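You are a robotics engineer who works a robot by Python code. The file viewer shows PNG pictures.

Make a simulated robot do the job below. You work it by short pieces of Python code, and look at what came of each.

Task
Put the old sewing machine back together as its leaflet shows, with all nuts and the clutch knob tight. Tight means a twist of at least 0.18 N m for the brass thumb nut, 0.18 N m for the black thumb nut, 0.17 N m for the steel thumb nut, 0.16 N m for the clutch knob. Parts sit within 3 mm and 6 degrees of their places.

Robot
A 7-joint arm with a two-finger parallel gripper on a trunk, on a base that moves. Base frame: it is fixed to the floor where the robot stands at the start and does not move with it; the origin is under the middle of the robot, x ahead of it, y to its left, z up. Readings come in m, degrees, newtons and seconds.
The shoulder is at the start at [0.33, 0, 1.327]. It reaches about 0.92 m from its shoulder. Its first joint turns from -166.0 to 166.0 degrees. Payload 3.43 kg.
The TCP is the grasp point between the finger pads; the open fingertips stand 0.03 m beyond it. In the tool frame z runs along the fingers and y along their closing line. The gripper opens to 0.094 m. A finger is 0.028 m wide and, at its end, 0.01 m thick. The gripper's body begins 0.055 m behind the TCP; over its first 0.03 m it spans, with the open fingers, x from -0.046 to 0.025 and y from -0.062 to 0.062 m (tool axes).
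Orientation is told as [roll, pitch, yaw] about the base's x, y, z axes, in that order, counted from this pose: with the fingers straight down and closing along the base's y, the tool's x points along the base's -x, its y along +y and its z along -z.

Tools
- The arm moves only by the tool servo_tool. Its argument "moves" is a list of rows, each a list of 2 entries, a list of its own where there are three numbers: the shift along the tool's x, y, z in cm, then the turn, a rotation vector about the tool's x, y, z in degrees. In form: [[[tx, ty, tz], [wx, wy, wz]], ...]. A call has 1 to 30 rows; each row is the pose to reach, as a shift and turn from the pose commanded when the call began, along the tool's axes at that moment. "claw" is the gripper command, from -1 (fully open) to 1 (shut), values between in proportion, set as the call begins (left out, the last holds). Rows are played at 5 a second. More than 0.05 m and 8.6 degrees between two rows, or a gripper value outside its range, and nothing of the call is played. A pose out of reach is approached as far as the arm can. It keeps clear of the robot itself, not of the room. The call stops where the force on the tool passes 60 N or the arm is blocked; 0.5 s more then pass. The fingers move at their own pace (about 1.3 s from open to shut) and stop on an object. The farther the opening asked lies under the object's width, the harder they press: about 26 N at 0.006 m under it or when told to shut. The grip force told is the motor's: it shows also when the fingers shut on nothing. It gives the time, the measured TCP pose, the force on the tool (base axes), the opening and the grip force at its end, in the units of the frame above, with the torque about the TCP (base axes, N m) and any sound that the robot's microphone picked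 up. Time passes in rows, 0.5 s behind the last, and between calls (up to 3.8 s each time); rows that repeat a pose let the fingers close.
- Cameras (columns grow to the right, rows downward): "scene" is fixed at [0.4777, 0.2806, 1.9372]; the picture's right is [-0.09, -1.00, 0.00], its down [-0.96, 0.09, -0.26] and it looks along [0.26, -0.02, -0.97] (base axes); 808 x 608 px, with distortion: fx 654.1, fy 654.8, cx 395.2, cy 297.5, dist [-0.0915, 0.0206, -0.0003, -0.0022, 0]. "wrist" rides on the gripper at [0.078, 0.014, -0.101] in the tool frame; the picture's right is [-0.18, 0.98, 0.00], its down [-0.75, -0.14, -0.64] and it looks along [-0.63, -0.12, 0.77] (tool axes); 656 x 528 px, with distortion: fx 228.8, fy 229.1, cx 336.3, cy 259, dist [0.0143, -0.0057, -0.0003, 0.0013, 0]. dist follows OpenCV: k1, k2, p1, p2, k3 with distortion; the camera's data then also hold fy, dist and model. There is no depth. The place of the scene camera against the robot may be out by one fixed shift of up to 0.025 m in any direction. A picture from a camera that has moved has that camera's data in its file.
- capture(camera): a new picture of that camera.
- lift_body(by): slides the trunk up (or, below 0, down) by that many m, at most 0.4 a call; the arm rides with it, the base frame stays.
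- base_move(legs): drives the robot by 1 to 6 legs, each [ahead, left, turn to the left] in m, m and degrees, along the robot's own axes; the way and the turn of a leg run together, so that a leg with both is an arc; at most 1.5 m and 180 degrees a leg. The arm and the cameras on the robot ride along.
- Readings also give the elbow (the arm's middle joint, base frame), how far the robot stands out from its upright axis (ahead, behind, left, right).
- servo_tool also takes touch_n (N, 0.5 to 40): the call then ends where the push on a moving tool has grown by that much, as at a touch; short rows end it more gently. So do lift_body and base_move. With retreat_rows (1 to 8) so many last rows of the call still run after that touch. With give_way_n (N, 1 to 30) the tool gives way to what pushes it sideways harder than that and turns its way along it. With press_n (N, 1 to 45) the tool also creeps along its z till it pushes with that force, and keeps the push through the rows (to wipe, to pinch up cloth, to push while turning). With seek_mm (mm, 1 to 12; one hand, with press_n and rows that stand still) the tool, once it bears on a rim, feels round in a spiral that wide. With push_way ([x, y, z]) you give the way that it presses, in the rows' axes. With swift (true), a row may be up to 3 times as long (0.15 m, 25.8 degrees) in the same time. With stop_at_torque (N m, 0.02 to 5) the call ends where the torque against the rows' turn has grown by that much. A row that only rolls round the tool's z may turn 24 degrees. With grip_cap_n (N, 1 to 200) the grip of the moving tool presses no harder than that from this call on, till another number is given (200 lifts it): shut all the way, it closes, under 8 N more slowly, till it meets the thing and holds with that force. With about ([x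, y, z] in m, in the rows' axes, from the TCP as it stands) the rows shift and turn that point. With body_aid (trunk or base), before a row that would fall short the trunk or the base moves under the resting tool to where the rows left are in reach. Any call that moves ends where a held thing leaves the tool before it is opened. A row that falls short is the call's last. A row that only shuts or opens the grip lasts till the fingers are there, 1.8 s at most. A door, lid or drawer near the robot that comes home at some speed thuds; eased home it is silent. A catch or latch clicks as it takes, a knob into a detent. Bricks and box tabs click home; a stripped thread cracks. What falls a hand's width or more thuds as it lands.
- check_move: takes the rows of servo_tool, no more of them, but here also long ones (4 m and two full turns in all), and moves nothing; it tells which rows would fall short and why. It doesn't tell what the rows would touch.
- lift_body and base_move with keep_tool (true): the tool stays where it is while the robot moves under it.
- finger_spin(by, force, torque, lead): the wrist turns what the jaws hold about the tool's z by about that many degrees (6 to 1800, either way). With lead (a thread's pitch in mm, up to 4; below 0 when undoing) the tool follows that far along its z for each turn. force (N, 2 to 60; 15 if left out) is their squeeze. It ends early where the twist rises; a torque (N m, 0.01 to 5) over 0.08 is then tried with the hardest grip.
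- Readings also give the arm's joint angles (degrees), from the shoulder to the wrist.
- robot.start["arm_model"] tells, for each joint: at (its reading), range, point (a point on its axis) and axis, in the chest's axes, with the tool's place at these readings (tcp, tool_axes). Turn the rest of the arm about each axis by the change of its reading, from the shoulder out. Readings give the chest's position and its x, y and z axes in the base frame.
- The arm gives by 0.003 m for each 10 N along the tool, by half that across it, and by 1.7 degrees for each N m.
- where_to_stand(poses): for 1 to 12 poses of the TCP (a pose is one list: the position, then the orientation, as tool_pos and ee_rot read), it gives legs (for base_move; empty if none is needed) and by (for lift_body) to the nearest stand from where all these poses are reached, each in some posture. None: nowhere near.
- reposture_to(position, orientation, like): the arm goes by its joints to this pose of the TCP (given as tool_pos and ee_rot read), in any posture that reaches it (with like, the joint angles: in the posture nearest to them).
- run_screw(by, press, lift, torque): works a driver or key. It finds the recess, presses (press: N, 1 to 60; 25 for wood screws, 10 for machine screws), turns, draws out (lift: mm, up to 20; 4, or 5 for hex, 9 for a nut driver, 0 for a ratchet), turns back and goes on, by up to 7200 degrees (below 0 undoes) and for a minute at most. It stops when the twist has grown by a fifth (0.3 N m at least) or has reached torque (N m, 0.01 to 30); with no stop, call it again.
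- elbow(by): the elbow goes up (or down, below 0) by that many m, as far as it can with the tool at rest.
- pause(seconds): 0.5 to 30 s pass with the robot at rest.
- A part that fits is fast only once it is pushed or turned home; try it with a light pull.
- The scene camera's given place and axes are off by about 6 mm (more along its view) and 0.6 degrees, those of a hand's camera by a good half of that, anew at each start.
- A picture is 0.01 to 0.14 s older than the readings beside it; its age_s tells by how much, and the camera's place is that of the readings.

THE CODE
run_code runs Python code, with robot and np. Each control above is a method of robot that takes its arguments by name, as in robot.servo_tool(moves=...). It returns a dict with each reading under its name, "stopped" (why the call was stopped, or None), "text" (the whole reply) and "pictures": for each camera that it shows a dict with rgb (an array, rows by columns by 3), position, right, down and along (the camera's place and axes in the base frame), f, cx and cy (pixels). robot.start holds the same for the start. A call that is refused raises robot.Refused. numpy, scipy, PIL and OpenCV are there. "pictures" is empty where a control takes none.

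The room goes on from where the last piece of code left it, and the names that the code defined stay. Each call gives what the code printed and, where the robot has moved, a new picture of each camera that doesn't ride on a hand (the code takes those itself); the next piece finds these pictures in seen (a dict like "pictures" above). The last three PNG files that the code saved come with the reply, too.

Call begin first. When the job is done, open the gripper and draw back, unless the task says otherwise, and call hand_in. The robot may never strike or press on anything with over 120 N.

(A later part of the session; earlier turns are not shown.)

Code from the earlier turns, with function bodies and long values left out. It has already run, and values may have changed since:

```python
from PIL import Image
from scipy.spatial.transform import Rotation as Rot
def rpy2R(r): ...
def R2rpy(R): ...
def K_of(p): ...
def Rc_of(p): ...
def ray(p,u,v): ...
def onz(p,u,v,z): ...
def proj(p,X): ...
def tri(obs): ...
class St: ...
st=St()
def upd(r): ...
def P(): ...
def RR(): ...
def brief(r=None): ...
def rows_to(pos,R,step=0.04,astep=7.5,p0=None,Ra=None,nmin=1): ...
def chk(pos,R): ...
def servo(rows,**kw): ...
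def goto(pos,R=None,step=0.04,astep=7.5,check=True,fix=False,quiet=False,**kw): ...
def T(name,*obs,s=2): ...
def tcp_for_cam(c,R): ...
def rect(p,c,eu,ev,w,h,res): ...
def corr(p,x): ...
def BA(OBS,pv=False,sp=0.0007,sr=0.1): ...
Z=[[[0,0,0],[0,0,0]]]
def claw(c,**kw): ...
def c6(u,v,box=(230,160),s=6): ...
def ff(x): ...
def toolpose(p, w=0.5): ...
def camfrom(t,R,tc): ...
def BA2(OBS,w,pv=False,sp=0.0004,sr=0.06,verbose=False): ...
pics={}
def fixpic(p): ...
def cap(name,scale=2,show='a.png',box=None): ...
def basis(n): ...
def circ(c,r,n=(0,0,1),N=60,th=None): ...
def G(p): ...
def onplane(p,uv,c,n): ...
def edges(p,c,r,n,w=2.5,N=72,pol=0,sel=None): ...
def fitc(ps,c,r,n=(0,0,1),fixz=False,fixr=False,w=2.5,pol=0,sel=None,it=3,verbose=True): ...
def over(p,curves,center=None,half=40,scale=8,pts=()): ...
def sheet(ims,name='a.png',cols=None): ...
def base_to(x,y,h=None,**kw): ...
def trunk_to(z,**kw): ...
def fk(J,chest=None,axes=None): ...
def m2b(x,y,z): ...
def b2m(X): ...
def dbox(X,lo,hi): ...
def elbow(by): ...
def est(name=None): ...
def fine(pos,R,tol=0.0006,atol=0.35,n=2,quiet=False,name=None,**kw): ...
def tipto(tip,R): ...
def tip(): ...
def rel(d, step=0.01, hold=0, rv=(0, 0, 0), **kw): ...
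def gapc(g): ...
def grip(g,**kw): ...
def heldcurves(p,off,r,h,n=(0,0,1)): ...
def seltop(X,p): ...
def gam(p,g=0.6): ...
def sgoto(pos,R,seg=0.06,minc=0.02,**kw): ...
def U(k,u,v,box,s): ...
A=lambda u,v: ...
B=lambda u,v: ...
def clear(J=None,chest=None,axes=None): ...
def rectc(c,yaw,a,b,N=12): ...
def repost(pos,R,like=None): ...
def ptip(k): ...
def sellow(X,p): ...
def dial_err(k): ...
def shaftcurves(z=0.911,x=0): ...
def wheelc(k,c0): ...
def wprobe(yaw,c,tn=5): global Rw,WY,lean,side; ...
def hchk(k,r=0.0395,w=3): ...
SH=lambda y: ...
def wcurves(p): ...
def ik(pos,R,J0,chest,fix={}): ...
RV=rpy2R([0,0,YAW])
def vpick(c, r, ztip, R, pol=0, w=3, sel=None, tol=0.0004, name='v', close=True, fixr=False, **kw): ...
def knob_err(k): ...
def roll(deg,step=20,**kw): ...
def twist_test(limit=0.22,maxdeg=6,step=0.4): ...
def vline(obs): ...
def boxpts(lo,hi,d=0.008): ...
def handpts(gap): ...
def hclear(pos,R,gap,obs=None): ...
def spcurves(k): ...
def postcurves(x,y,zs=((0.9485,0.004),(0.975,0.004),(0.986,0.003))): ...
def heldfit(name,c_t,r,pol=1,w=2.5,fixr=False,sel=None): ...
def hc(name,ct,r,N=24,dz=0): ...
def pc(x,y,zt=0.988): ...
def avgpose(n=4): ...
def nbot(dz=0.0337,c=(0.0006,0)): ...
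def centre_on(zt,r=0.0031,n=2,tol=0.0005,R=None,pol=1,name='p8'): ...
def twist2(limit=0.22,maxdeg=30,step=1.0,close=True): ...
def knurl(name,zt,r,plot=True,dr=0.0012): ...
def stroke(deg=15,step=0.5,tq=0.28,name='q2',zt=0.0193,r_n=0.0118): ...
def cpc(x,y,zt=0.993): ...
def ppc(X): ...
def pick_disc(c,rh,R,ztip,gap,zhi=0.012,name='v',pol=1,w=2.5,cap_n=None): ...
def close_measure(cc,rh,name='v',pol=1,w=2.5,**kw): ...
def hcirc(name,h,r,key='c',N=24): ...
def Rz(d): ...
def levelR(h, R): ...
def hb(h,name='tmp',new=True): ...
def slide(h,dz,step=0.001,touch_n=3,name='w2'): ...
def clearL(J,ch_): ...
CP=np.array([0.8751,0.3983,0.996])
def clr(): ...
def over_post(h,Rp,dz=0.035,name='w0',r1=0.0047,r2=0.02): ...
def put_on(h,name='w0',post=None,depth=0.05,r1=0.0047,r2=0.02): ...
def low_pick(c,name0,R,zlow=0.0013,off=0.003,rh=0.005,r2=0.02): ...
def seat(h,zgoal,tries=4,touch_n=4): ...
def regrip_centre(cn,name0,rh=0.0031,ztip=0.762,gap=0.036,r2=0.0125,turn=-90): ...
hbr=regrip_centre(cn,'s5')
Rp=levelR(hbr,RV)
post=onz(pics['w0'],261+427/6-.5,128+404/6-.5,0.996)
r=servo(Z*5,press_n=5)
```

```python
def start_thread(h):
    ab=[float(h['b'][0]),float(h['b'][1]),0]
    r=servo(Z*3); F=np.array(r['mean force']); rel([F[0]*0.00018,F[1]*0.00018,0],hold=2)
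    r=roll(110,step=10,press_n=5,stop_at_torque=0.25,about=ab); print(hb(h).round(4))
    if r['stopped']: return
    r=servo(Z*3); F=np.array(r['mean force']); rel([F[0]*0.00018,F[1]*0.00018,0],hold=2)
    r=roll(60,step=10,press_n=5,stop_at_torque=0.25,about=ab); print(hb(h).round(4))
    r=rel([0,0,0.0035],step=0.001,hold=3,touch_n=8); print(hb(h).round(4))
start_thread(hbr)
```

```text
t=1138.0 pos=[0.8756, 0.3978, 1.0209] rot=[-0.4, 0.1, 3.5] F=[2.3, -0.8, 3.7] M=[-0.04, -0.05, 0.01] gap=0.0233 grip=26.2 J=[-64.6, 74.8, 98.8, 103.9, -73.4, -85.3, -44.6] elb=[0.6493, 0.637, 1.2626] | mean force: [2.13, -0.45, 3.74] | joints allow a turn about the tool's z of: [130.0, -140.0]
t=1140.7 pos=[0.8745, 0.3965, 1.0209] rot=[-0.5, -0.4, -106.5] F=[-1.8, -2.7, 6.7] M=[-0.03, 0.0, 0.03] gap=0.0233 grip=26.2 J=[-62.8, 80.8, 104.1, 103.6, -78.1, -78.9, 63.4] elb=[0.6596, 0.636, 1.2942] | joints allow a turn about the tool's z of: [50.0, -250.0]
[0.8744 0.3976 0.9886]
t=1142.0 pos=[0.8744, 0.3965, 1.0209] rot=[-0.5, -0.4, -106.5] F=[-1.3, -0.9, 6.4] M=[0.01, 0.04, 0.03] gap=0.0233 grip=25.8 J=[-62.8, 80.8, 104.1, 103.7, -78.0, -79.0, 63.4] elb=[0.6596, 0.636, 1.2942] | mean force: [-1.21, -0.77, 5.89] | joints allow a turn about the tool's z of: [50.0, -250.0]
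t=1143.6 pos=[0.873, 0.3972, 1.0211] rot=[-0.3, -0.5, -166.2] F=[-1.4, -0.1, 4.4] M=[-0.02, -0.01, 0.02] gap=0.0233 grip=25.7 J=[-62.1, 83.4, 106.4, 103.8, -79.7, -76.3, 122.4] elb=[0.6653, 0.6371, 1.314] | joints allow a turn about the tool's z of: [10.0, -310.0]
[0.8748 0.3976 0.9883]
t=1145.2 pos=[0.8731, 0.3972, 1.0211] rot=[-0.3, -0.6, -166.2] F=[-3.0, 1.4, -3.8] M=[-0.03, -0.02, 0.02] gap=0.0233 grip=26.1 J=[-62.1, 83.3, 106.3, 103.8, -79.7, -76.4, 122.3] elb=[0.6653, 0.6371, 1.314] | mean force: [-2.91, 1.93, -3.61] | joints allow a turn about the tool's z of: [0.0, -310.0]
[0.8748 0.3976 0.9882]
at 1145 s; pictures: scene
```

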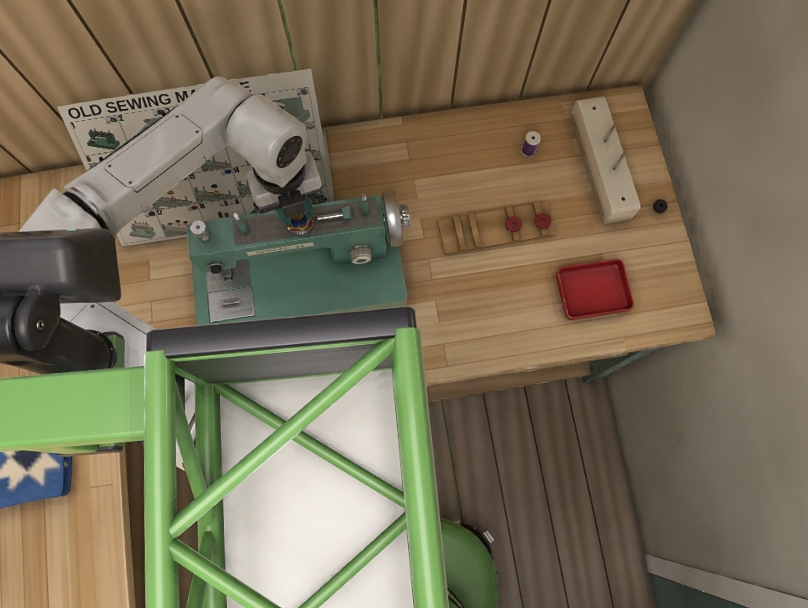

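```python
rel([-0.0004,0.0003,-0.0014],hold=2)
grip(0.036)
yaw=R2rpy(RR())[2]; roll((yaw-3.5),step=20)
centre_on(0.0226,R=RV,pol=0)
r=upd(robot.finger_spin(by=1800,force=15,torque=0.25,lead=1.0)); brief(r); print(r['stopped'],clr())
est('p9'); print(pics['p9']['tcp'].round(4),R2rpy(pics['p9']['R']))
sheet([over(k,[hc(k,[0,0,0.0226],0.003),hc(k,[0,0,0.0226],0.012),hc(k,[0,0,0.0226],0.012,dz=0.0098)],half=45,scale=6) for k in ['p8','p9']])
```

```text
t=1145.9 pos=[0.8731, 0.3972, 1.0211] rot=[-0.3, -0.6, -166.2] F=[-0.3, 0.0, -2.6] M=[0.01, -0.03, 0.03] gap=0.0233 grip=26.2 J=[-62.2, 83.3, 106.3, 103.8, -79.7, -76.3, 122.4] elb=[0.6653, 0.6371, 1.314] | mean force: [-0.72, 0.07, -1.77] | joints allow a turn about the tool's z of: [10.0, -310.0]
t=1147.0 pos=[0.874, 0.3972, 1.0204] rot=[-0.2, -0.7, -166.8] F=[-0.9, -0.5, 0.3] M=[0.01, 0.02, 0.0] gap=0.0366 grip=0.2 J=[-62.0, 83.3, 106.3, 103.7, -79.8, -76.3, 122.8] elb=[0.6669, 0.6387, 1.3139] | mean force: [-0.41, 0.19, -0.34] | joints allow a turn about the tool's z of: [10.0, -310.0]
t=1149.5 pos=[0.8739, 0.3974, 1.0206] rot=[-0.2, 0.3, 3.9] F=[-0.5, 0.3, -0.1] M=[0.04, -0.01, -0.02] gap=0.0366 grip=0.0 J=[-65.7, 69.4, 94.1, 104.6, -69.3, -91.5, -43.4] elb=[0.6405, 0.6316, 1.2325] | joints allow a turn about the tool's z of: [170.0, -140.0]
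p8 held c (tool mm) [-1.27  0.47 22.6 ] dia 6.91
p8 held c (tool mm) [ 0.42  0.05 22.6 ] dia 3.5
[0.8739 0.3977 1.0206] [-0.15  0.34  3.35]
t=1211.7 pos=[0.8746, 0.3989, 1.0166] rot=[0.0, 0.1, -147.8] F=[0.7, -0.3, 0.8] M=[0.02, 0.01, -0.03] gap=0.0385 grip=0.1 J=[-66.3, 65.5, 91.1, 104.9, -65.8, -95.0, 110.1] elb=[0.6299, 0.6258, 1.2106] | mean force: [-0.35, 0.45, -0.62] | fingers rolled: 1050.0 | strokes: 7
None {'mach': 0.08, 'leaf': 0.119, 'back': 0.19, 'right': 0.627, 'table': 0.34, 'leafW': 0.188}
[0.8754 0.3992 1.0175] [   0.0417    0.1664 -147.7595]
at 1212 s; pictures: scene, a.png
```

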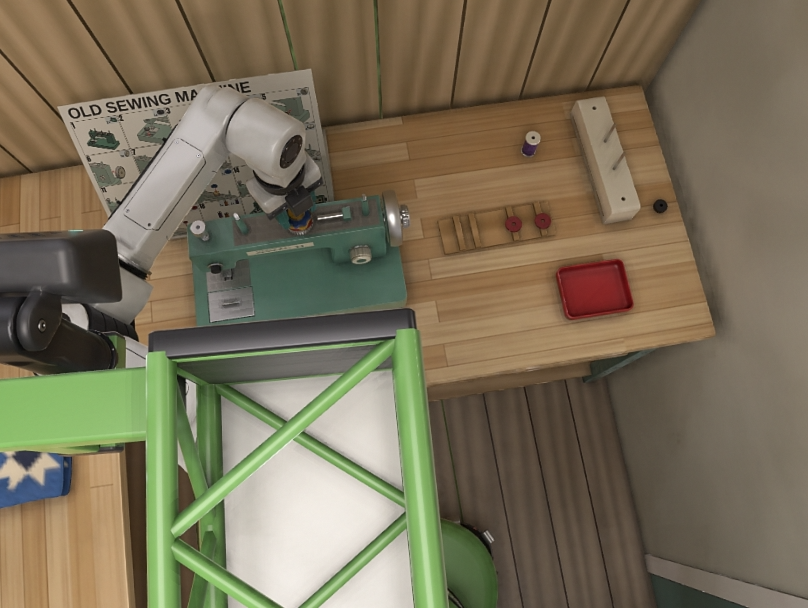

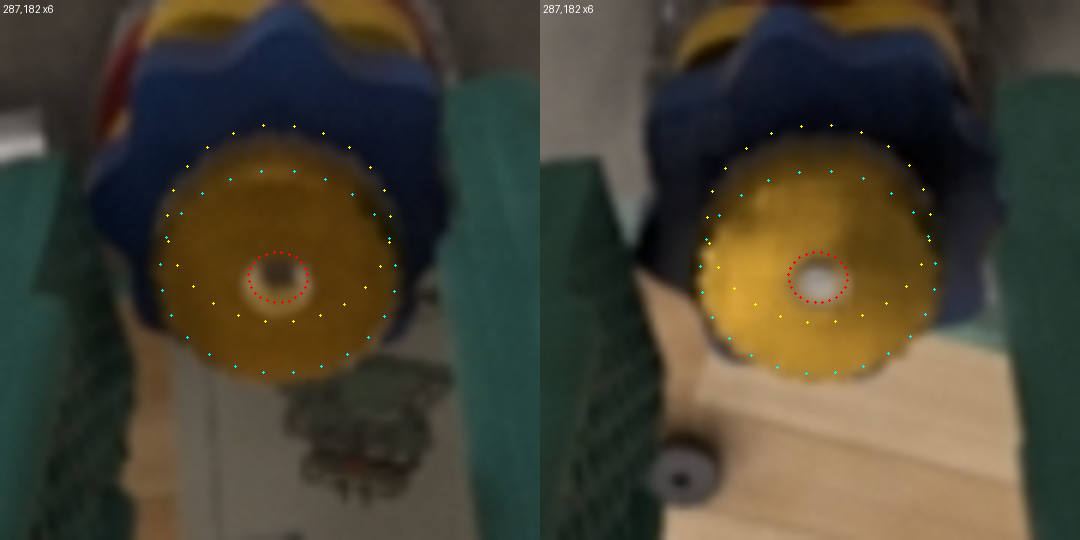

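```python
yaw=R2rpy(RR())[2]; roll((yaw-3.5),step=20)
elbow(0.08)
rel([0,0,0.0012],hold=2)
est('p8'); p=pics['p8']; print(p['tcp'].round(4),R2rpy(p['R']))
e=np.array([0.8748,0.3982])-p['tcp'][:2]; print(e*1000)
if np.linalg.norm(e)>0.0009: rel([e[0]*.8,e[1]*.8,0],hold=2); est('p8'); print(pics['p8']['tcp'].round(4))
r=upd(robot.finger_spin(by=1800,force=15,torque=0.25,lead=1.0)); brief(r); print(r['stopped'],clr())
est('p9'); print(pics['p9']['tcp'].round(4),R2rpy(pics['p9']['R']))
sheet([over(k,[hc(k,[0,0,0.0226],0.003),hc(k,[0,0,0.0226],0.012),hc(k,[0,0,0.0226],0.012,dz=0.0098)],half=45,scale=6) for k in ['p8','p9']])
```

```text
t=1213.8 pos=[0.8754, 0.399, 1.0181] rot=[-0.2, -0.1, 3.7] F=[-0.3, 0.0, 0.7] M=[-0.03, -0.03, -0.01] gap=0.0385 grip=0.0 J=[-66.8, 59.7, 86.3, 105.1, -61.4, -100.5, -38.3] elb=[0.6213, 0.6103, 1.1805] | joints allow a turn about the tool's z of: [220.0, -140.0]
t=1214.7 pos=[0.8752, 0.3972, 1.0186] rot=[0.2, 0.0, 3.6] F=[1.2, 0.3, 0.7] M=[0.0, -0.01, 0.0] gap=0.0385 grip=0.1 J=[-64.9, 73.8, 98.1, 104.3, -72.1, -86.4, -44.7] elb=[0.6464, 0.6354, 1.2557]
{'mach': 0.079, 'leaf': 0.117, 'back': 0.185, 'right': 0.626, 'table': 0.339}
t=1215.4 pos=[0.8746, 0.3985, 1.0198] rot=[-0.1, -0.1, 3.5] F=[-0.7, -0.1, 0.1] M=[0.04, -0.04, 0.01] gap=0.0385 grip=0.1 J=[-64.9, 73.7, 97.9, 104.3, -72.2, -86.5, -44.5] elb=[0.6426, 0.634, 1.2583] | mean force: [-0.25, -0.11, -0.07] | joints allow a turn about the tool's z of: [130.0, -140.0]
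[0.8749 0.3983 1.0195] [-0.0753 -0.0973  3.4872]
[-0.1003 -0.0503]
t=1242.2 pos=[0.8752, 0.3993, 1.0198] rot=[-0.4, 0.2, -12.4] F=[0.7, -1.6, 0.5] M=[-0.02, -0.02, 0.01] gap=0.0393 grip=0.1 J=[-66.5, 62.7, 88.8, 104.6, -64.3, -97.7, -23.6] elb=[0.6274, 0.6162, 1.1956] STOP:it turns too hard, or the strokes slip, at about 0.20 N m | mean force: [-0.37, -0.29, 0.28] | fingers rolled: 190.0 | strokes: 4
it turns too hard, or the strokes slip, at about 0.20 N m {'mach': 0.078, 'leaf': 0.116, 'back': 0.188, 'right': 0.627, 'table': 0.338, 'leafW': 0.185}
[0.8749 0.3991 1.0192] [ -0.4846   0.2332 -12.4058]
at 1242 s; pictures: scene, a.png
```

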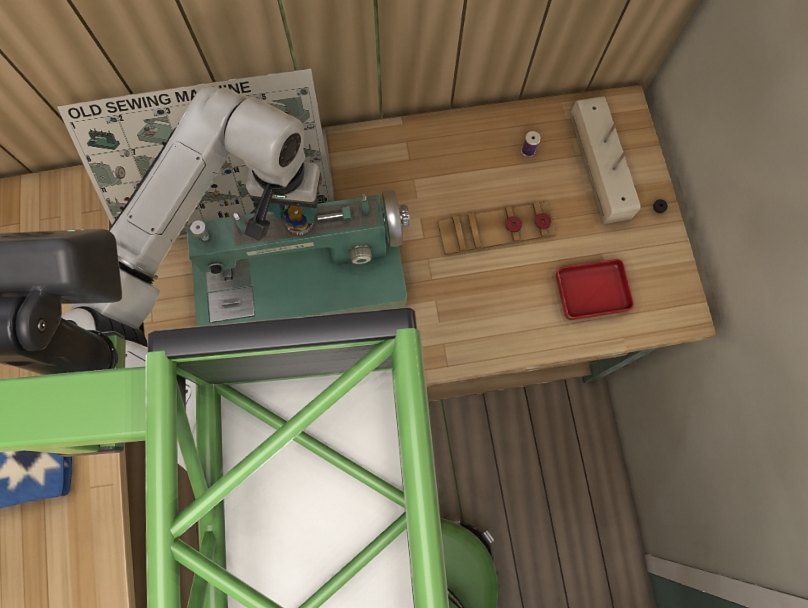

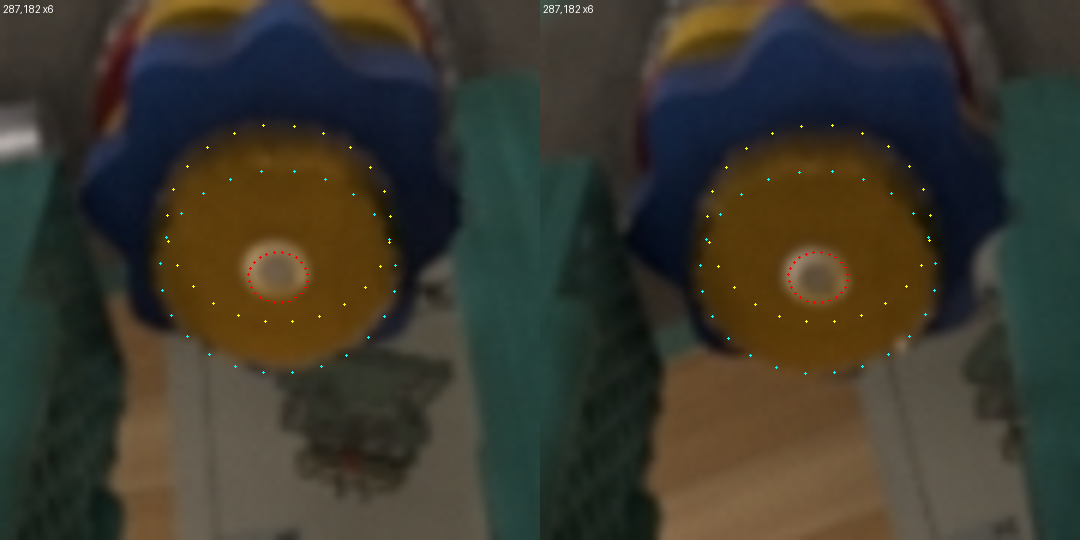

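```python
rel([0,-0.0004,-0.002],hold=2,touch_n=3)
def scan_flats(n=6,d=-8,gopen=0.032):
    out=[]
    for i in range(n):
        r=servo(Z*2,claw=1); out.append((round(R2rpy(RR())[2],1),round(r['finger_gap']*1000,1),round(-np.array(r['moment'])@RR()[:,2],2)))
        servo(Z,claw=gapc(gopen))
        if i<n-1: servo([[[0,0,0],[0,0,d]]])
    print(out); return out
sf=scan_flats(7,-8)
```

```text
t=1243.0 pos=[0.8754, 0.3986, 1.016] rot=[-0.4, 0.2, -12.4] F=[0.2, -0.3, 0.6] M=[0.02, -0.03, 0.01] gap=0.0393 grip=0.1 J=[-66.6, 62.6, 88.9, 104.5, -64.1, -97.5, -23.5] elb=[0.6274, 0.6162, 1.1956] | mean force: [0.17, 0.01, 0.06] | joints allow a turn about the tool's z of: [200.0, -160.0]
[(-12.4, 23.3, 0.02), (-4.2, 24.2, -0.01), (3.8, 24.7, 0.01), (11.5, 24.8, 0.0), (19.8, 24.4, 0.01), (27.6, 23.7, 0.07), (35.5, 23.5, -0.05)]
at 1261 s; pictures: scene
```

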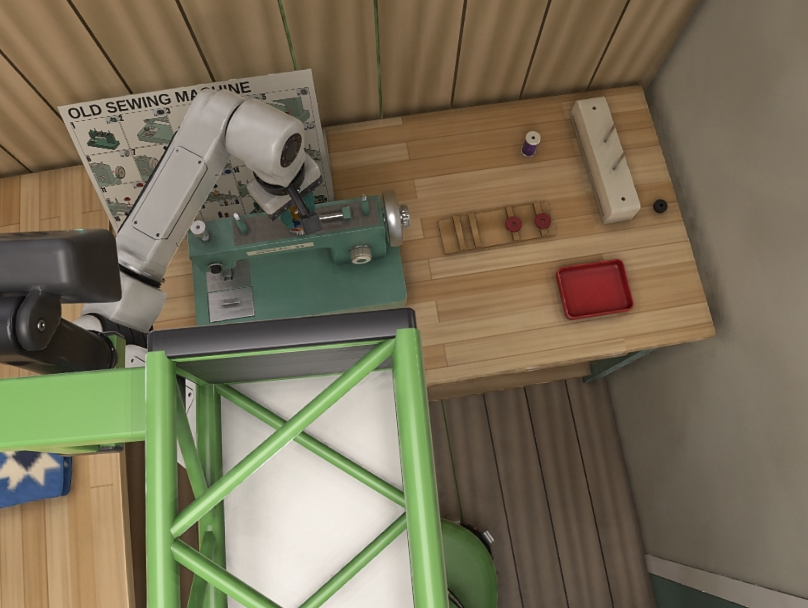

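```python
def tighten(tq=0.28,n=4,step=0.5,gmax=0.001):
    r=servo(Z*3,claw=1); g0=r['finger_gap']; R0_=RR(); mlast=-np.array(r['moment'])@R0_[:,2]; print('gap',g0,'m0',round(mlast,3),'F',r['mean force'])
    for i in range(n):
        r=servo([[[0,0,0],[0,0,step*k]] for k in range(1,31)],stop_at_torque=float(max(0.05,tq-max(mlast,0))))
        mlast=-np.array(r['moment'])@R0_[:,2]
        print('turned',round(Rot.from_matrix(R0_.T@RR()).as_rotvec(degrees=True)[2],1),'M',round(mlast,3),'gap',r['finger_gap'],'F',r['contact_force'],r['stopped'],[l for l in r['text'].split('\n') if 'hear' in l or 'sound' in l])
        if r['stopped'] or r['finger_gap']>g0+gmax: break
    return r
servo([[[0,0,0],[0,0,3.5]]]*2)
r=tighten(0.28)
```

```text
gap 0.0232 m0 0.041 F [-1.68, 0.75, 0.45]
turned 14.6 M 0.11 gap 0.0232 F [-1.0, 0.8, 1.5] None []
turned 29.4 M 0.182 gap 0.0232 F [-1.0, 2.0, 0.8] None []
turned 44.2 M 0.21 gap 0.0233 F [-3.5, 4.0, 1.0] None []
turned 49.9 M -0.029 gap 0.0233 F [-1.1, 1.8, 1.4] stopped in row 12: the torque grew by the amount asked; the commanded pose is now the measured one []
at 1296 s; pictures: scene
```

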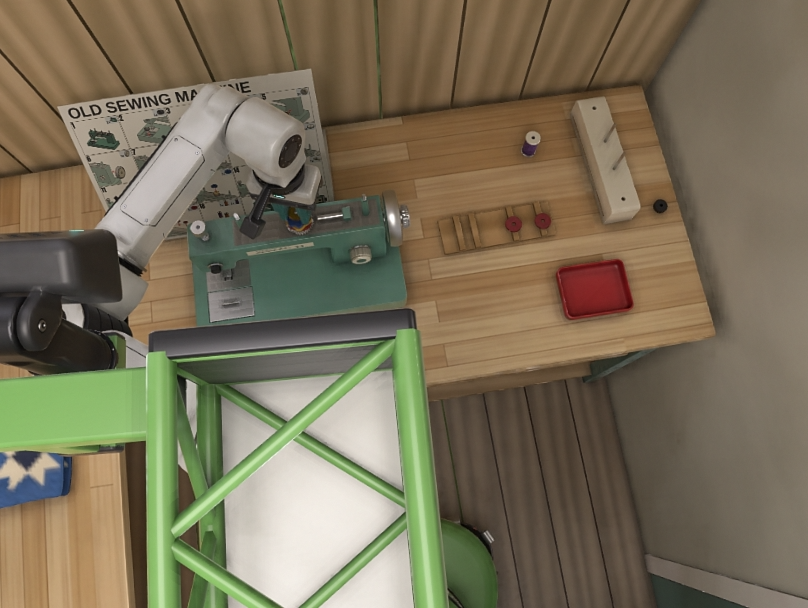

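```python
grip(0.032); est('p8'); print(pics['p8']['tcp'].round(4),R2rpy(pics['p8']['R']))
r=tighten(0.30,n=1)
log=twist2(0.26,4,1.0,close=False)
```

```text
t=1297.2 pos=[0.8737, 0.3989, 1.0171] rot=[-0.4, 0.4, -17.8] F=[0.0, 0.2, 0.4] M=[0.0, 0.06, -0.02] gap=0.0325 grip=0.0 J=[-66.0, 67.4, 92.8, 104.3, -67.8, -93.1, -20.7] elb=[0.6362, 0.6268, 1.221] | mean force: [-0.55, 0.47, 0.31] | joints allow a turn about the tool's z of: [190.0, -160.0]
[0.8737 0.3987 1.0174] [ -0.3662   0.3751 -17.7419]
gap 0.0234 m0 0.01 F [-0.51, -0.39, 0.22]
turned 9.3 M 0.02 gap 0.0234 F [-0.5, -0.2, 1.3] stopped in row 22: the torque grew by the amount asked; the commanded pose is now the measured one []
gap 0.0234 m0 -0.07 F [-1.4, 0.4, 1.1] grip 25.7
[(1.0, 0.3, 0.43, 23.4)]
at 1308 s; pictures: scene
```

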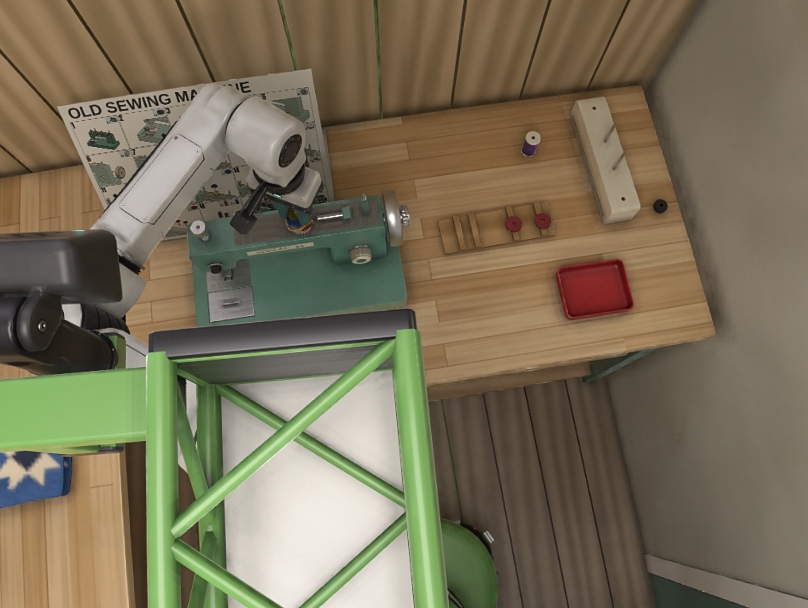

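```python
print(st.r['text'])
r=servo([[[0,0,0],[0,0,-0.7]]]*2); brief(r)
grip(0.04)
rel([0,0,0.06],step=0.015); est('w5')
sheet([over('w5',[circ(CP,0.003,N=16)],center=[CP[0],CP[1],0.98],half=45,scale=6)])
elbow(0.06)
# steel nut: flats were last at yaw 93.6+~1 (mod 45)
Rs=rpy2R([0,0,4.5])
sgoto([0.8648,0.5527,1.08],Rs)
goto([0.8648,0.5527,1.04],Rs)
rel([0,0,-0.0265],step=0.003,hold=2,touch_n=3)
centre_on(0.0193,R=Rs,pol=1)
sheet([over('p8',[hc('p8',[0,0,0.0193],0.003),hc('p8',[0,0,0.0193],0.0117)],half=45,scale=6)],'b.png')
```

```text
time_s: 1307.6
tool_pos: [0.8734, 0.3977, 1.0185]
ee_rot: [-0.3, 0.3, -27.4]
contact_force: [-0.8, -0.9, 3.0]
mean force: [-1.21, -0.94, 3.63]
moment: [0.02, 0.02, 0.44]
finger_gap: 0.0234
grip_force: 26.2
joint angles: [-65.7, 68.4, 93.5, 104.2, -68.6, -92.3, -11.4]
elbow: [0.637, 0.6276, 1.2252]
trunk travel left (down, up): [-0.559, 0.051]
robot x, y, heading: [0.1333, 0.3311, -0.0]
stands out: [0.83, 0.45, 0.38, 0.329]
chest position: [0.4623, 0.3302, 1.3634]
chest axes: [[1.0, -0.0004, -0.0001], [0.0004, 1.0, -0.0001], [0.0001, 0.0001, 1.0]]
t=1308.2 pos=[0.8734, 0.3977, 1.0185] rot=[-0.3, 0.3, -27.3] F=[0.2, 0.2, 0.6] M=[-0.01, -0.01, 0.06] gap=0.0234 grip=26.0 J=[-65.7, 68.4, 93.5, 104.2, -68.6, -92.3, -11.5] elb=[0.637, 0.6276, 1.2252] | joints allow a turn about the tool's z of: [180.0, -170.0]
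t=1308.9 pos=[0.8736, 0.3979, 1.0181] rot=[-0.3, 0.4, -27.2] F=[0.2, -1.3, 1.0] M=[0.0, -0.02, 0.02] gap=0.0404 grip=0.1 J=[-65.7, 68.3, 93.5, 104.1, -68.5, -92.3, -11.5] elb=[0.637, 0.6276, 1.2252] | mean force: [-0.44, -0.56, 0.41] | joints allow a turn about the tool's z of: [180.0, -170.0]
t=1310.2 pos=[0.8747, 0.399, 1.0768] rot=[-0.3, 0.4, -27.2] F=[-0.2, -0.1, -0.1] M=[-0.01, 0.0, 0.02] gap=0.0404 grip=0.1 J=[-64.9, 72.2, 87.7, 106.9, -73.9, -97.5, -13.4] elb=[0.6435, 0.632, 1.2539] | joints allow a turn about the tool's z of: [160.0, -160.0]
t=1311.0 pos=[0.8741, 0.3984, 1.0767] rot=[-0.3, 0.4, -27.2] F=[0.1, -0.2, -1.0] M=[-0.01, 0.01, 0.02] gap=0.0404 grip=0.0 J=[-64.3, 80.3, 95.0, 106.6, -79.7, -88.3, -15.6] elb=[0.6526, 0.6436, 1.3001]
{'mach': 0.137, 'leaf': 0.162, 'back': 0.182, 'right': 0.626, 'table': 0.397}
t=1313.5 pos=[0.8636, 0.5516, 1.081] rot=[-0.2, 0.0, 4.3] F=[-0.2, 0.9, 0.4] M=[-0.01, 0.01, 0.0] gap=0.0404 grip=0.0 J=[-80.2, 80.8, 93.2, 98.4, -80.6, -88.2, -22.8] elb=[0.5625, 0.6879, 1.3024] | joints allow a turn about the tool's z of: [20.0, -160.0]
{'mach': 0.141, 'leaf': 0.167, 'back': 0.206, 'right': 0.625, 'table': 0.401}
t=1314.5 pos=[0.8652, 0.5529, 1.039] rot=[0.3, 0.1, 4.2] F=[-0.6, 0.1, -0.5] M=[0.03, 0.0, 0.02] gap=0.0404 grip=0.1 J=[-79.6, 77.7, 96.9, 96.2, -76.7, -84.8, -22.3] elb=[0.5639, 0.6793, 1.283] | joints allow a turn about the tool's z of: [80.0, -160.0]
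t=1316.8 pos=[0.8674, 0.554, 1.0123] rot=[0.3, 0.1, 4.2] F=[1.5, 0.1, 0.2] M=[-0.02, -0.03, -0.02] gap=0.0404 grip=0.1 J=[-79.5, 75.4, 98.4, 94.4, -74.4, -83.2, -21.4] elb=[0.5642, 0.6758, 1.2687] | mean force: [-0.07, 0.11, -0.26] | joints allow a turn about the tool's z of: [120.0, -170.0]
p8 held c (tool mm) [ 1.07 -1.14 19.3 ] dia 3.72
p8 held c (tool mm) [ 0.2   0.07 19.3 ] dia 4.78
[0.8653 0.5536 1.0126] [-0.15  0.24  4.82]
at 1318 s; pictures: scene, a.png, b.png
```

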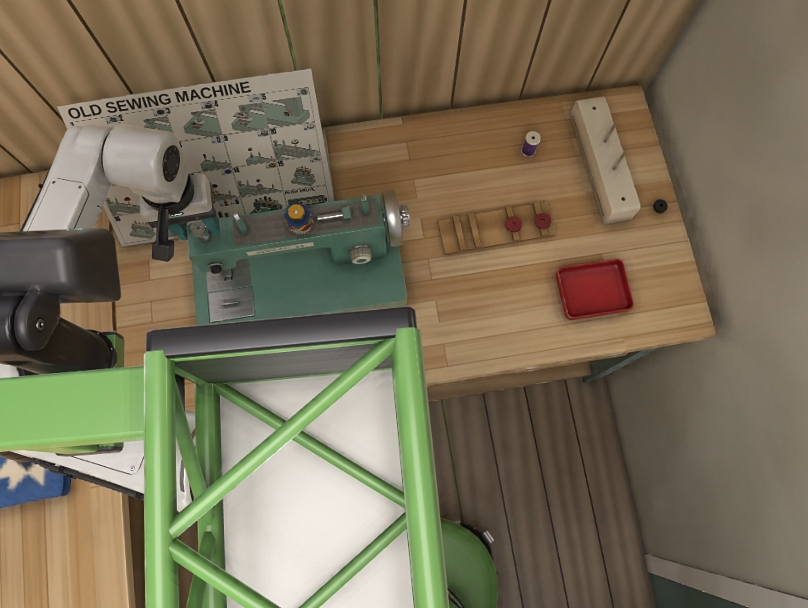

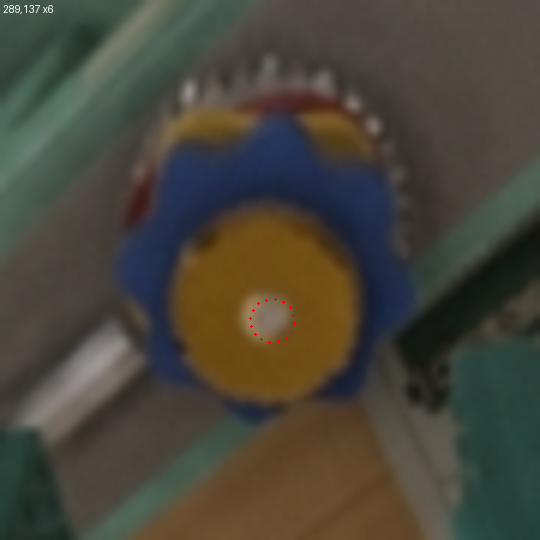

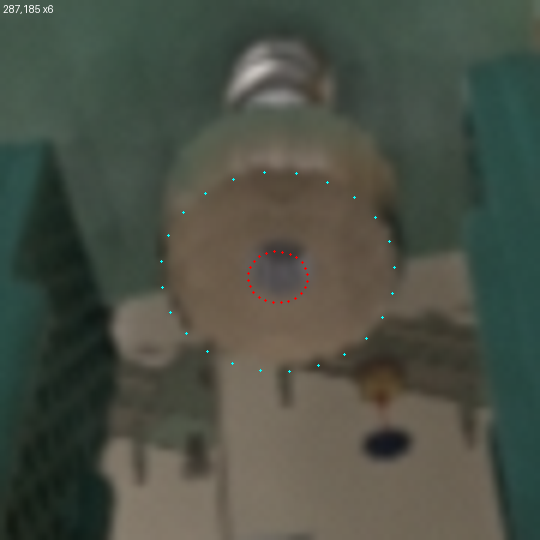

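```python
log=twist2(0.255,30,1.0,close=True)
print(st.r['contact_force'])
```

```text
gap 0.0224 m0 -0.02 F [-0.5, 1.0, 0.4] grip 26.1
[(1.0, 1.0, 0.13, 22.4), (2.0, 1.6, 0.155, 22.4), (3.0, 3.0, 0.195, 22.4), (4.0, 3.7, 0.15, 22.4), (5.0, 5.0, 0.16, 22.4), (6.0, 5.9, 0.22, 22.4), (7.0, 6.9, 0.24, 22.4), (8.0, 7.7, 0.14, 22.4), (9.0, 8.7, 0.22, 22.4), (10.0, 9.8, 0.22, 22.4), (11.0, 10.9, 0.17, 22.4), (12.0, 12.0, 0.205, 22.4), (13.0, 12.9, 0.21, 22.4), (14.0, 13.8, 0.195, 22.4), (15.0, 14.8, 0.215, 22.4), (16.0, 15.7, 0.255, 22.4)]
[3.1, -0.6, 0.1]
at 1335 s; pictures: scene
```

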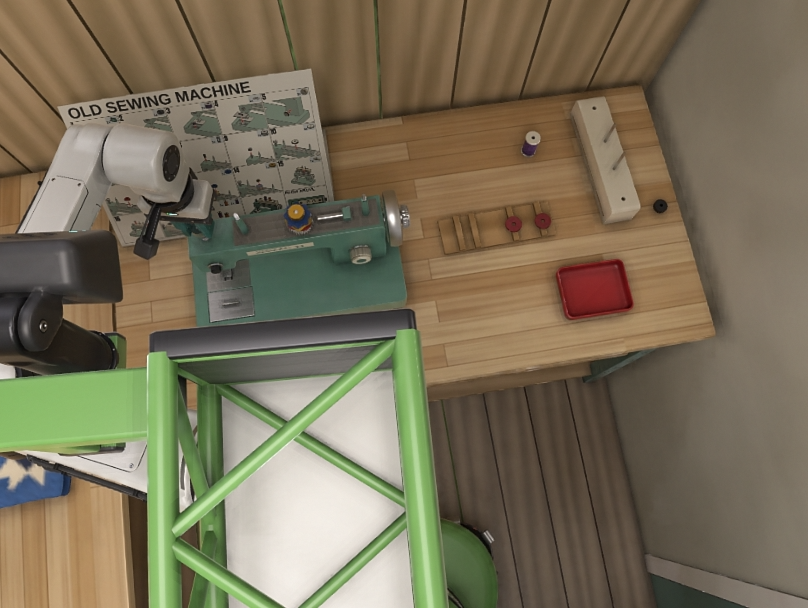

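```python
log=twist2(0.29,24,0.8,close=False)
print(st.r['contact_force'],[l for l in st.r['text'].split('\n') if 'hear' in l or 'sound' in l])
```

```text
gap 0.0224 m0 -0.12 F [3.1, -0.6, -0.1] grip 26.2
[(0.8, 0.8, 0.22, 22.4), (1.6, 1.7, 0.185, 22.4), (2.4, 2.5, 0.195, 22.4), (3.2, 3.2, 0.19, 22.4), (4.0, 4.1, 0.19, 22.3), (4.8, 4.9, 0.22, 22.4), (5.6, 5.7, 0.23, 22.4), (6.4, 6.5, 0.22, 22.4), (7.2, 7.3, 0.18, 22.4), (8.0, 8.0, 0.215, 22.4), (8.8, 8.8, 0.205, 22.4), (9.6, 9.6, 0.21, 22.4), (10.4, 10.4, 0.235, 22.4), (11.2, 11.2, 0.195, 22.4), (12.0, 12.0, 0.22, 22.4), (12.8, 12.7, 0.22, 22.4), (13.6, 13.6, 0.27, 22.4), (14.4, 14.4, 0.21, 22.4), (15.2, 15.2, 0.185, 22.4), (16.0, 16.0, 0.235, 22.4), (16.8, 16.7, 0.215, 22.4), (17.6, 17.5, 0.22, 22.4), (18.4, 18.3, 0.175, 22.4), (19.2, 19.1, 0.19, 22.4), (20.0, 19.9, 0.26, 22.4), (20.8, 20.8, 0.225, 22.4), (21.6, 21.5, 0.22, 22.4), (22.4, 22.3, 0.205, 22.4), (23.2, 23.1, 0.28, 22.4), (24.0, 23.9, 0.21, 22.4)]
[-1.5, -0.6, 1.3] []
at 1366 s; pictures: scene
```

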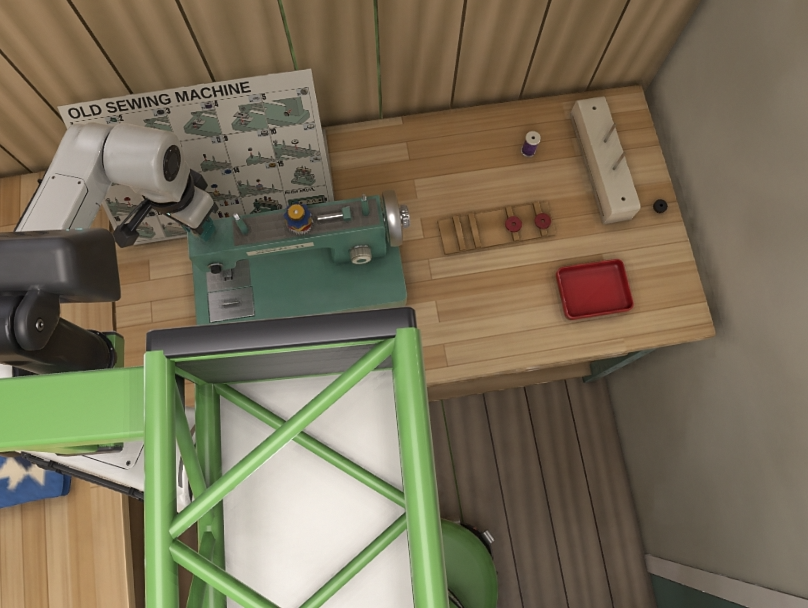

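```python
grip(0.032)
r=tighten(0.34,n=2)
log=twist2(0.29,2.4,0.8,close=False)
print([l for l in st.r['text'].split('\n') if 'hear' in l or 'sound' in l])
```

```text
t=1366.6 pos=[0.8661, 0.552, 1.0129] rot=[-0.2, 0.2, -35.5] F=[-0.3, -0.5, -0.1] M=[0.02, 0.0, 0.03] gap=0.0316 grip=0.1 J=[-78.9, 78.1, 101.2, 94.4, -77.2, -80.2, 17.5] elb=[0.569, 0.6767, 1.282] | mean force: [-0.47, -0.36, 0.34] | joints allow a turn about the tool's z of: [80.0, -210.0]
gap 0.0224 m0 0.05 F [-0.79, -0.58, 0.15]
turned 0.5 M -0.01 gap 0.0224 F [-0.7, -0.8, 0.7] stopped in row 4: the torque grew by the amount asked; the commanded pose is now the measured one []
gap 0.0224 m0 0.06 F [-1.2, -2.2, 1.3] grip 26.0
[(0.8, 0.2, 0.145, 22.4), (1.6, 1.1, 0.22, 22.4), (2.4, 1.8, 0.195, 22.4)]
[]
at 1372 s; pictures: scene
```

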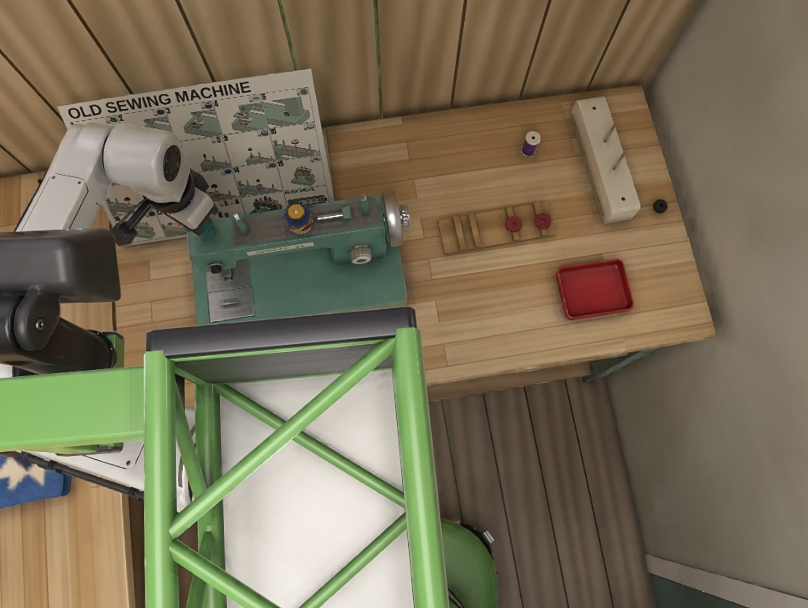

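```python
grip(0.045)
rel([0,0,0.06],step=0.015)
sgoto([0.84,0.45,1.11],RV)
servo(Z,claw=-1)
for k,n_ in zip(['l0','l1','l2'],['a.png','b.png','c.png']):
    print(k,pics[k]['tcp'].round(3),R2rpy(pics[k]['R']).round(0))
    Image.fromarray(pics[k]['rgb']).rotate(180).resize((1312,1056),Image.LANCZOS).save(n_)
```

```text
t=1373.2 pos=[0.8661, 0.5527, 1.0127] rot=[-0.2, 0.2, -38.1] F=[0.7, 0.1, -0.1] M=[0.0, 0.0, 0.03] gap=0.0456 grip=0.0 J=[-78.8, 78.1, 101.3, 94.3, -77.2, -80.1, 20.4] elb=[0.566, 0.6754, 1.2799] | mean force: [-0.52, 0.02, 0.6] | joints allow a turn about the tool's z of: [100.0, -210.0]
t=1374.6 pos=[0.8644, 0.5516, 1.0731] rot=[-0.3, 0.1, -38.2] F=[0.3, 0.5, 1.1] M=[-0.01, -0.02, 0.02] gap=0.0456 grip=0.1 J=[-79.6, 81.9, 95.5, 97.6, -81.4, -85.9, 19.3] elb=[0.5649, 0.6851, 1.3105] | joints allow a turn about the tool's z of: [20.0, -200.0]
t=1376.8 pos=[0.8392, 0.4493, 1.1098] rot=[0.0, -0.1, 3.6] F=[0.0, 0.1, -1.6] M=[0.01, -0.01, 0.01] gap=0.0456 grip=0.1 J=[-74.7, 80.2, 90.8, 112.4, -80.7, -92.9, -41.1] elb=[0.5949, 0.6752, 1.3054] | joints allow a turn about the tool's z of: [30.0, -130.0]
{'mach': 0.172, 'leaf': 0.209, 'back': 0.221, 'right': 0.627, 'table': 0.431}
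l0 [1.025 0.666 1.041] [ -0. -25.  -0.]
l1 [1.031 0.565 1.042] [  0. -25.  -0.]
l2 [1.034 0.448 1.041] [ -0. -25.   0.]
at 1378 s; pictures: scene, a.png, b.png, c.png
```

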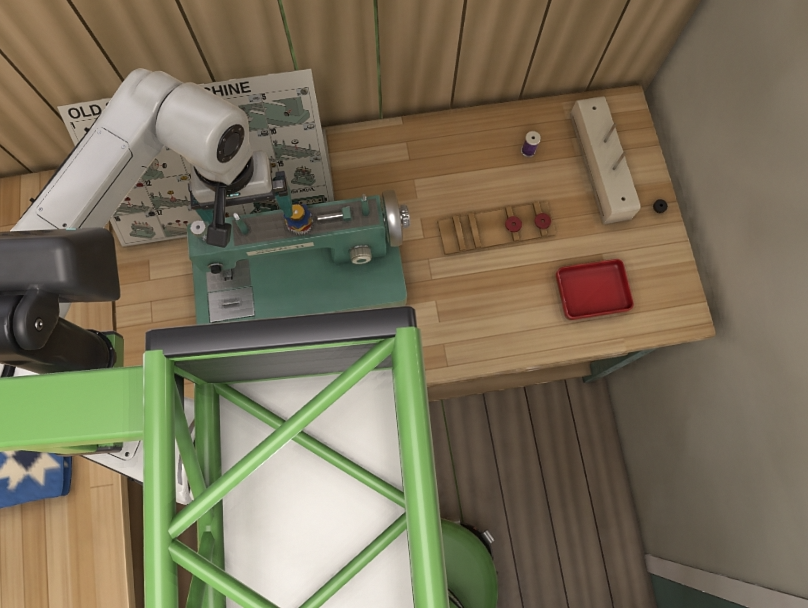

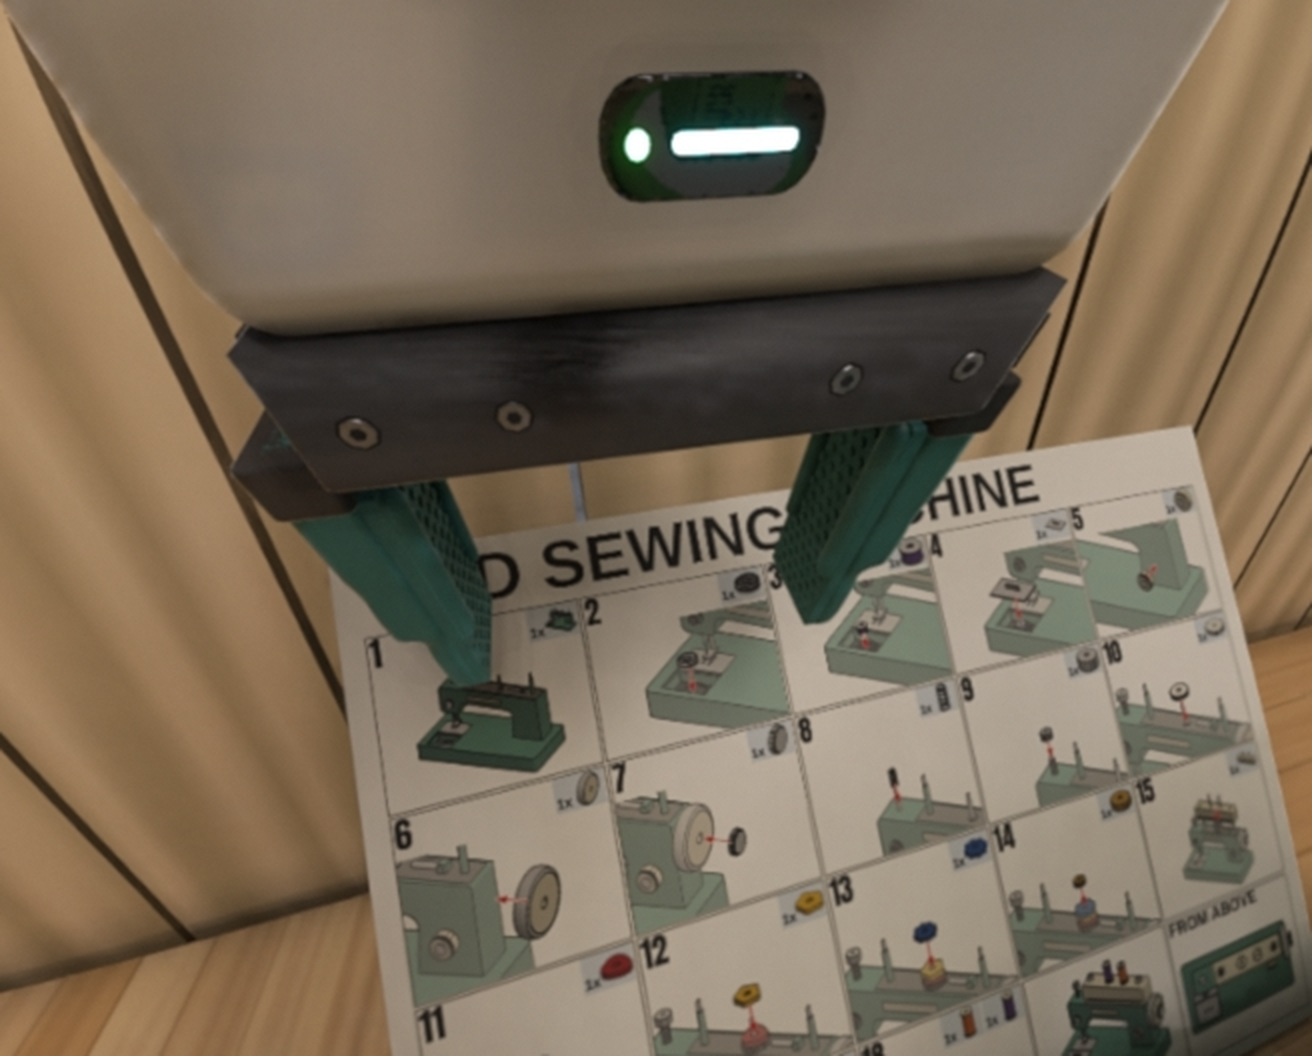

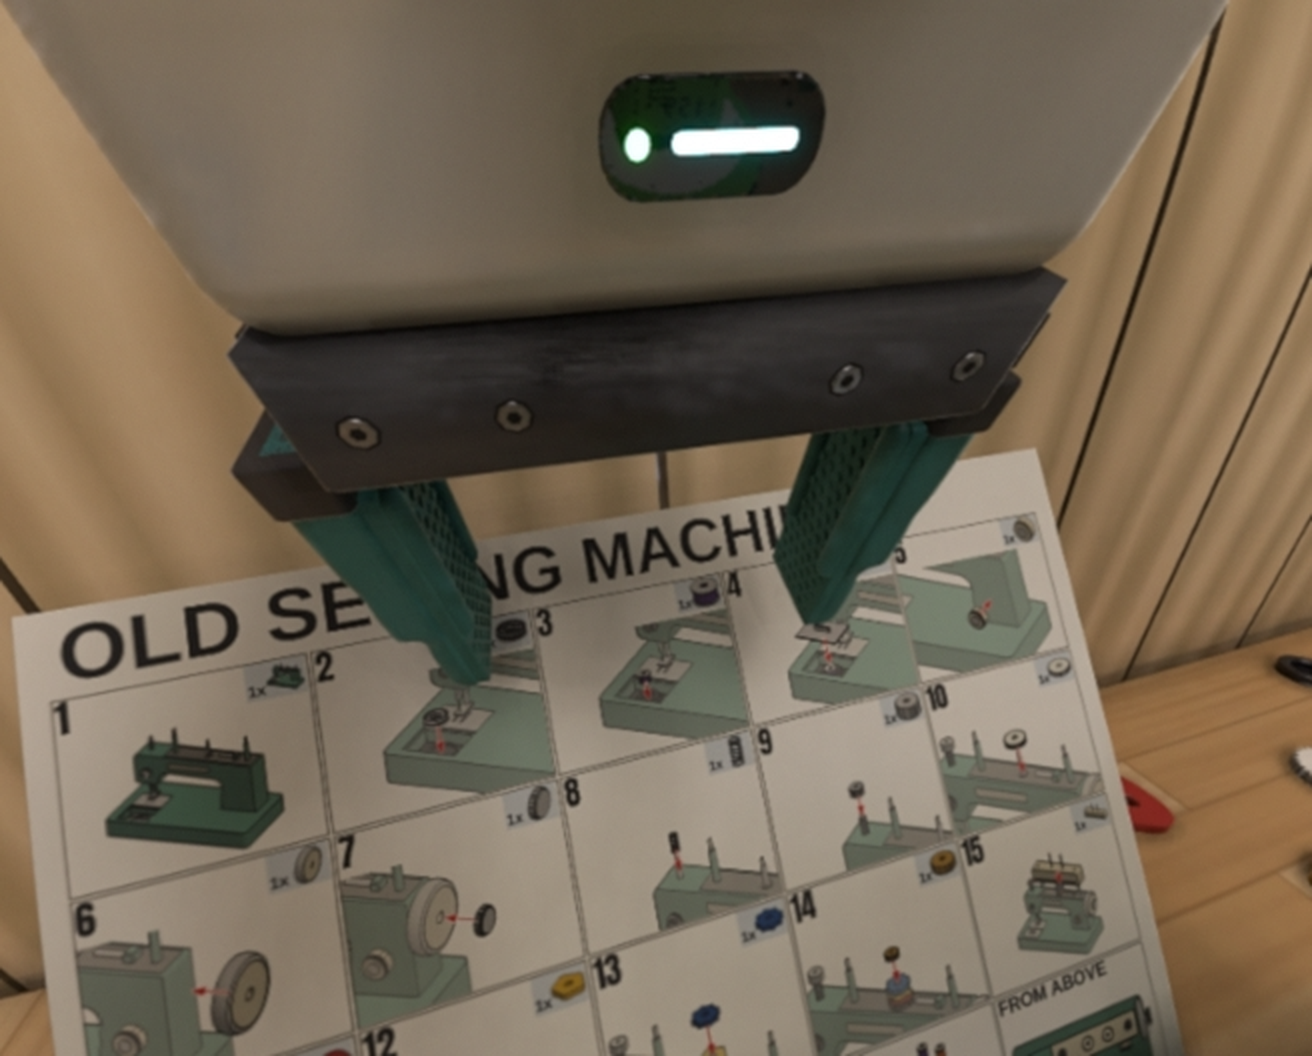

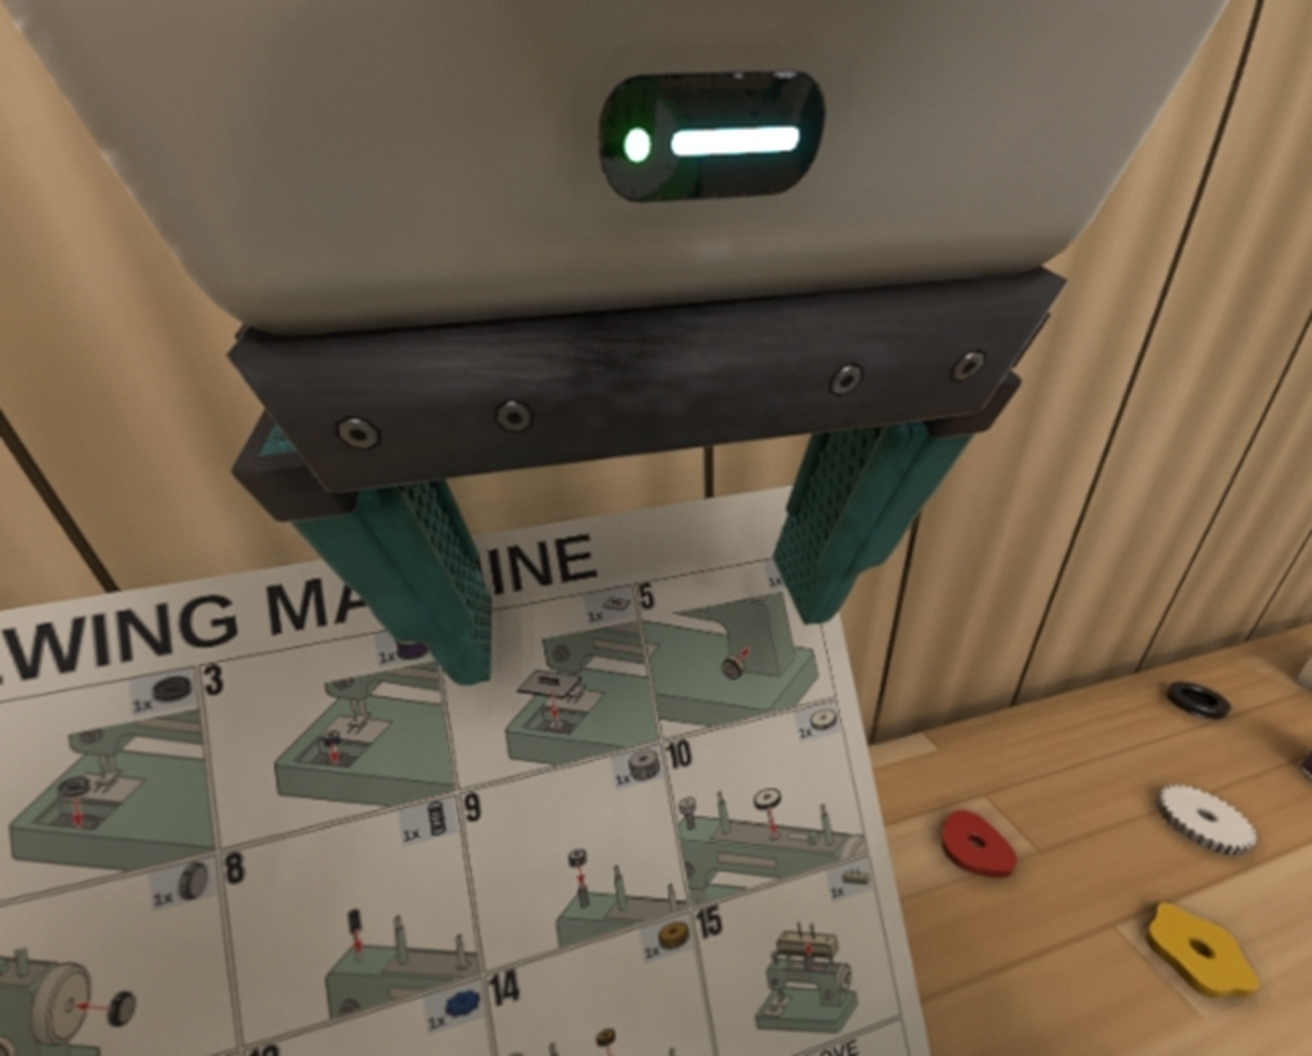

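```python
for k,n_ in zip(['m0','m1','m2'],['a.png','b.png','c.png']):
    print(k,pics[k]['tcp'].round(3),R2rpy(pics[k]['R']).round(0))
    Image.fromarray(pics[k]['rgb']).rotate(180).crop((0,228,656,528)).resize((1640,750),Image.LANCZOS).save(n_)
```

```text
m0 [1.001 0.426 0.972] [0. 3. 0.]
m1 [0.997 0.547 0.973] [-0.  3. -0.]
m2 [0.991 0.676 0.971] [-0.  3.  0.]
at 1378 s; pictures: a.png, b.png, c.png
```

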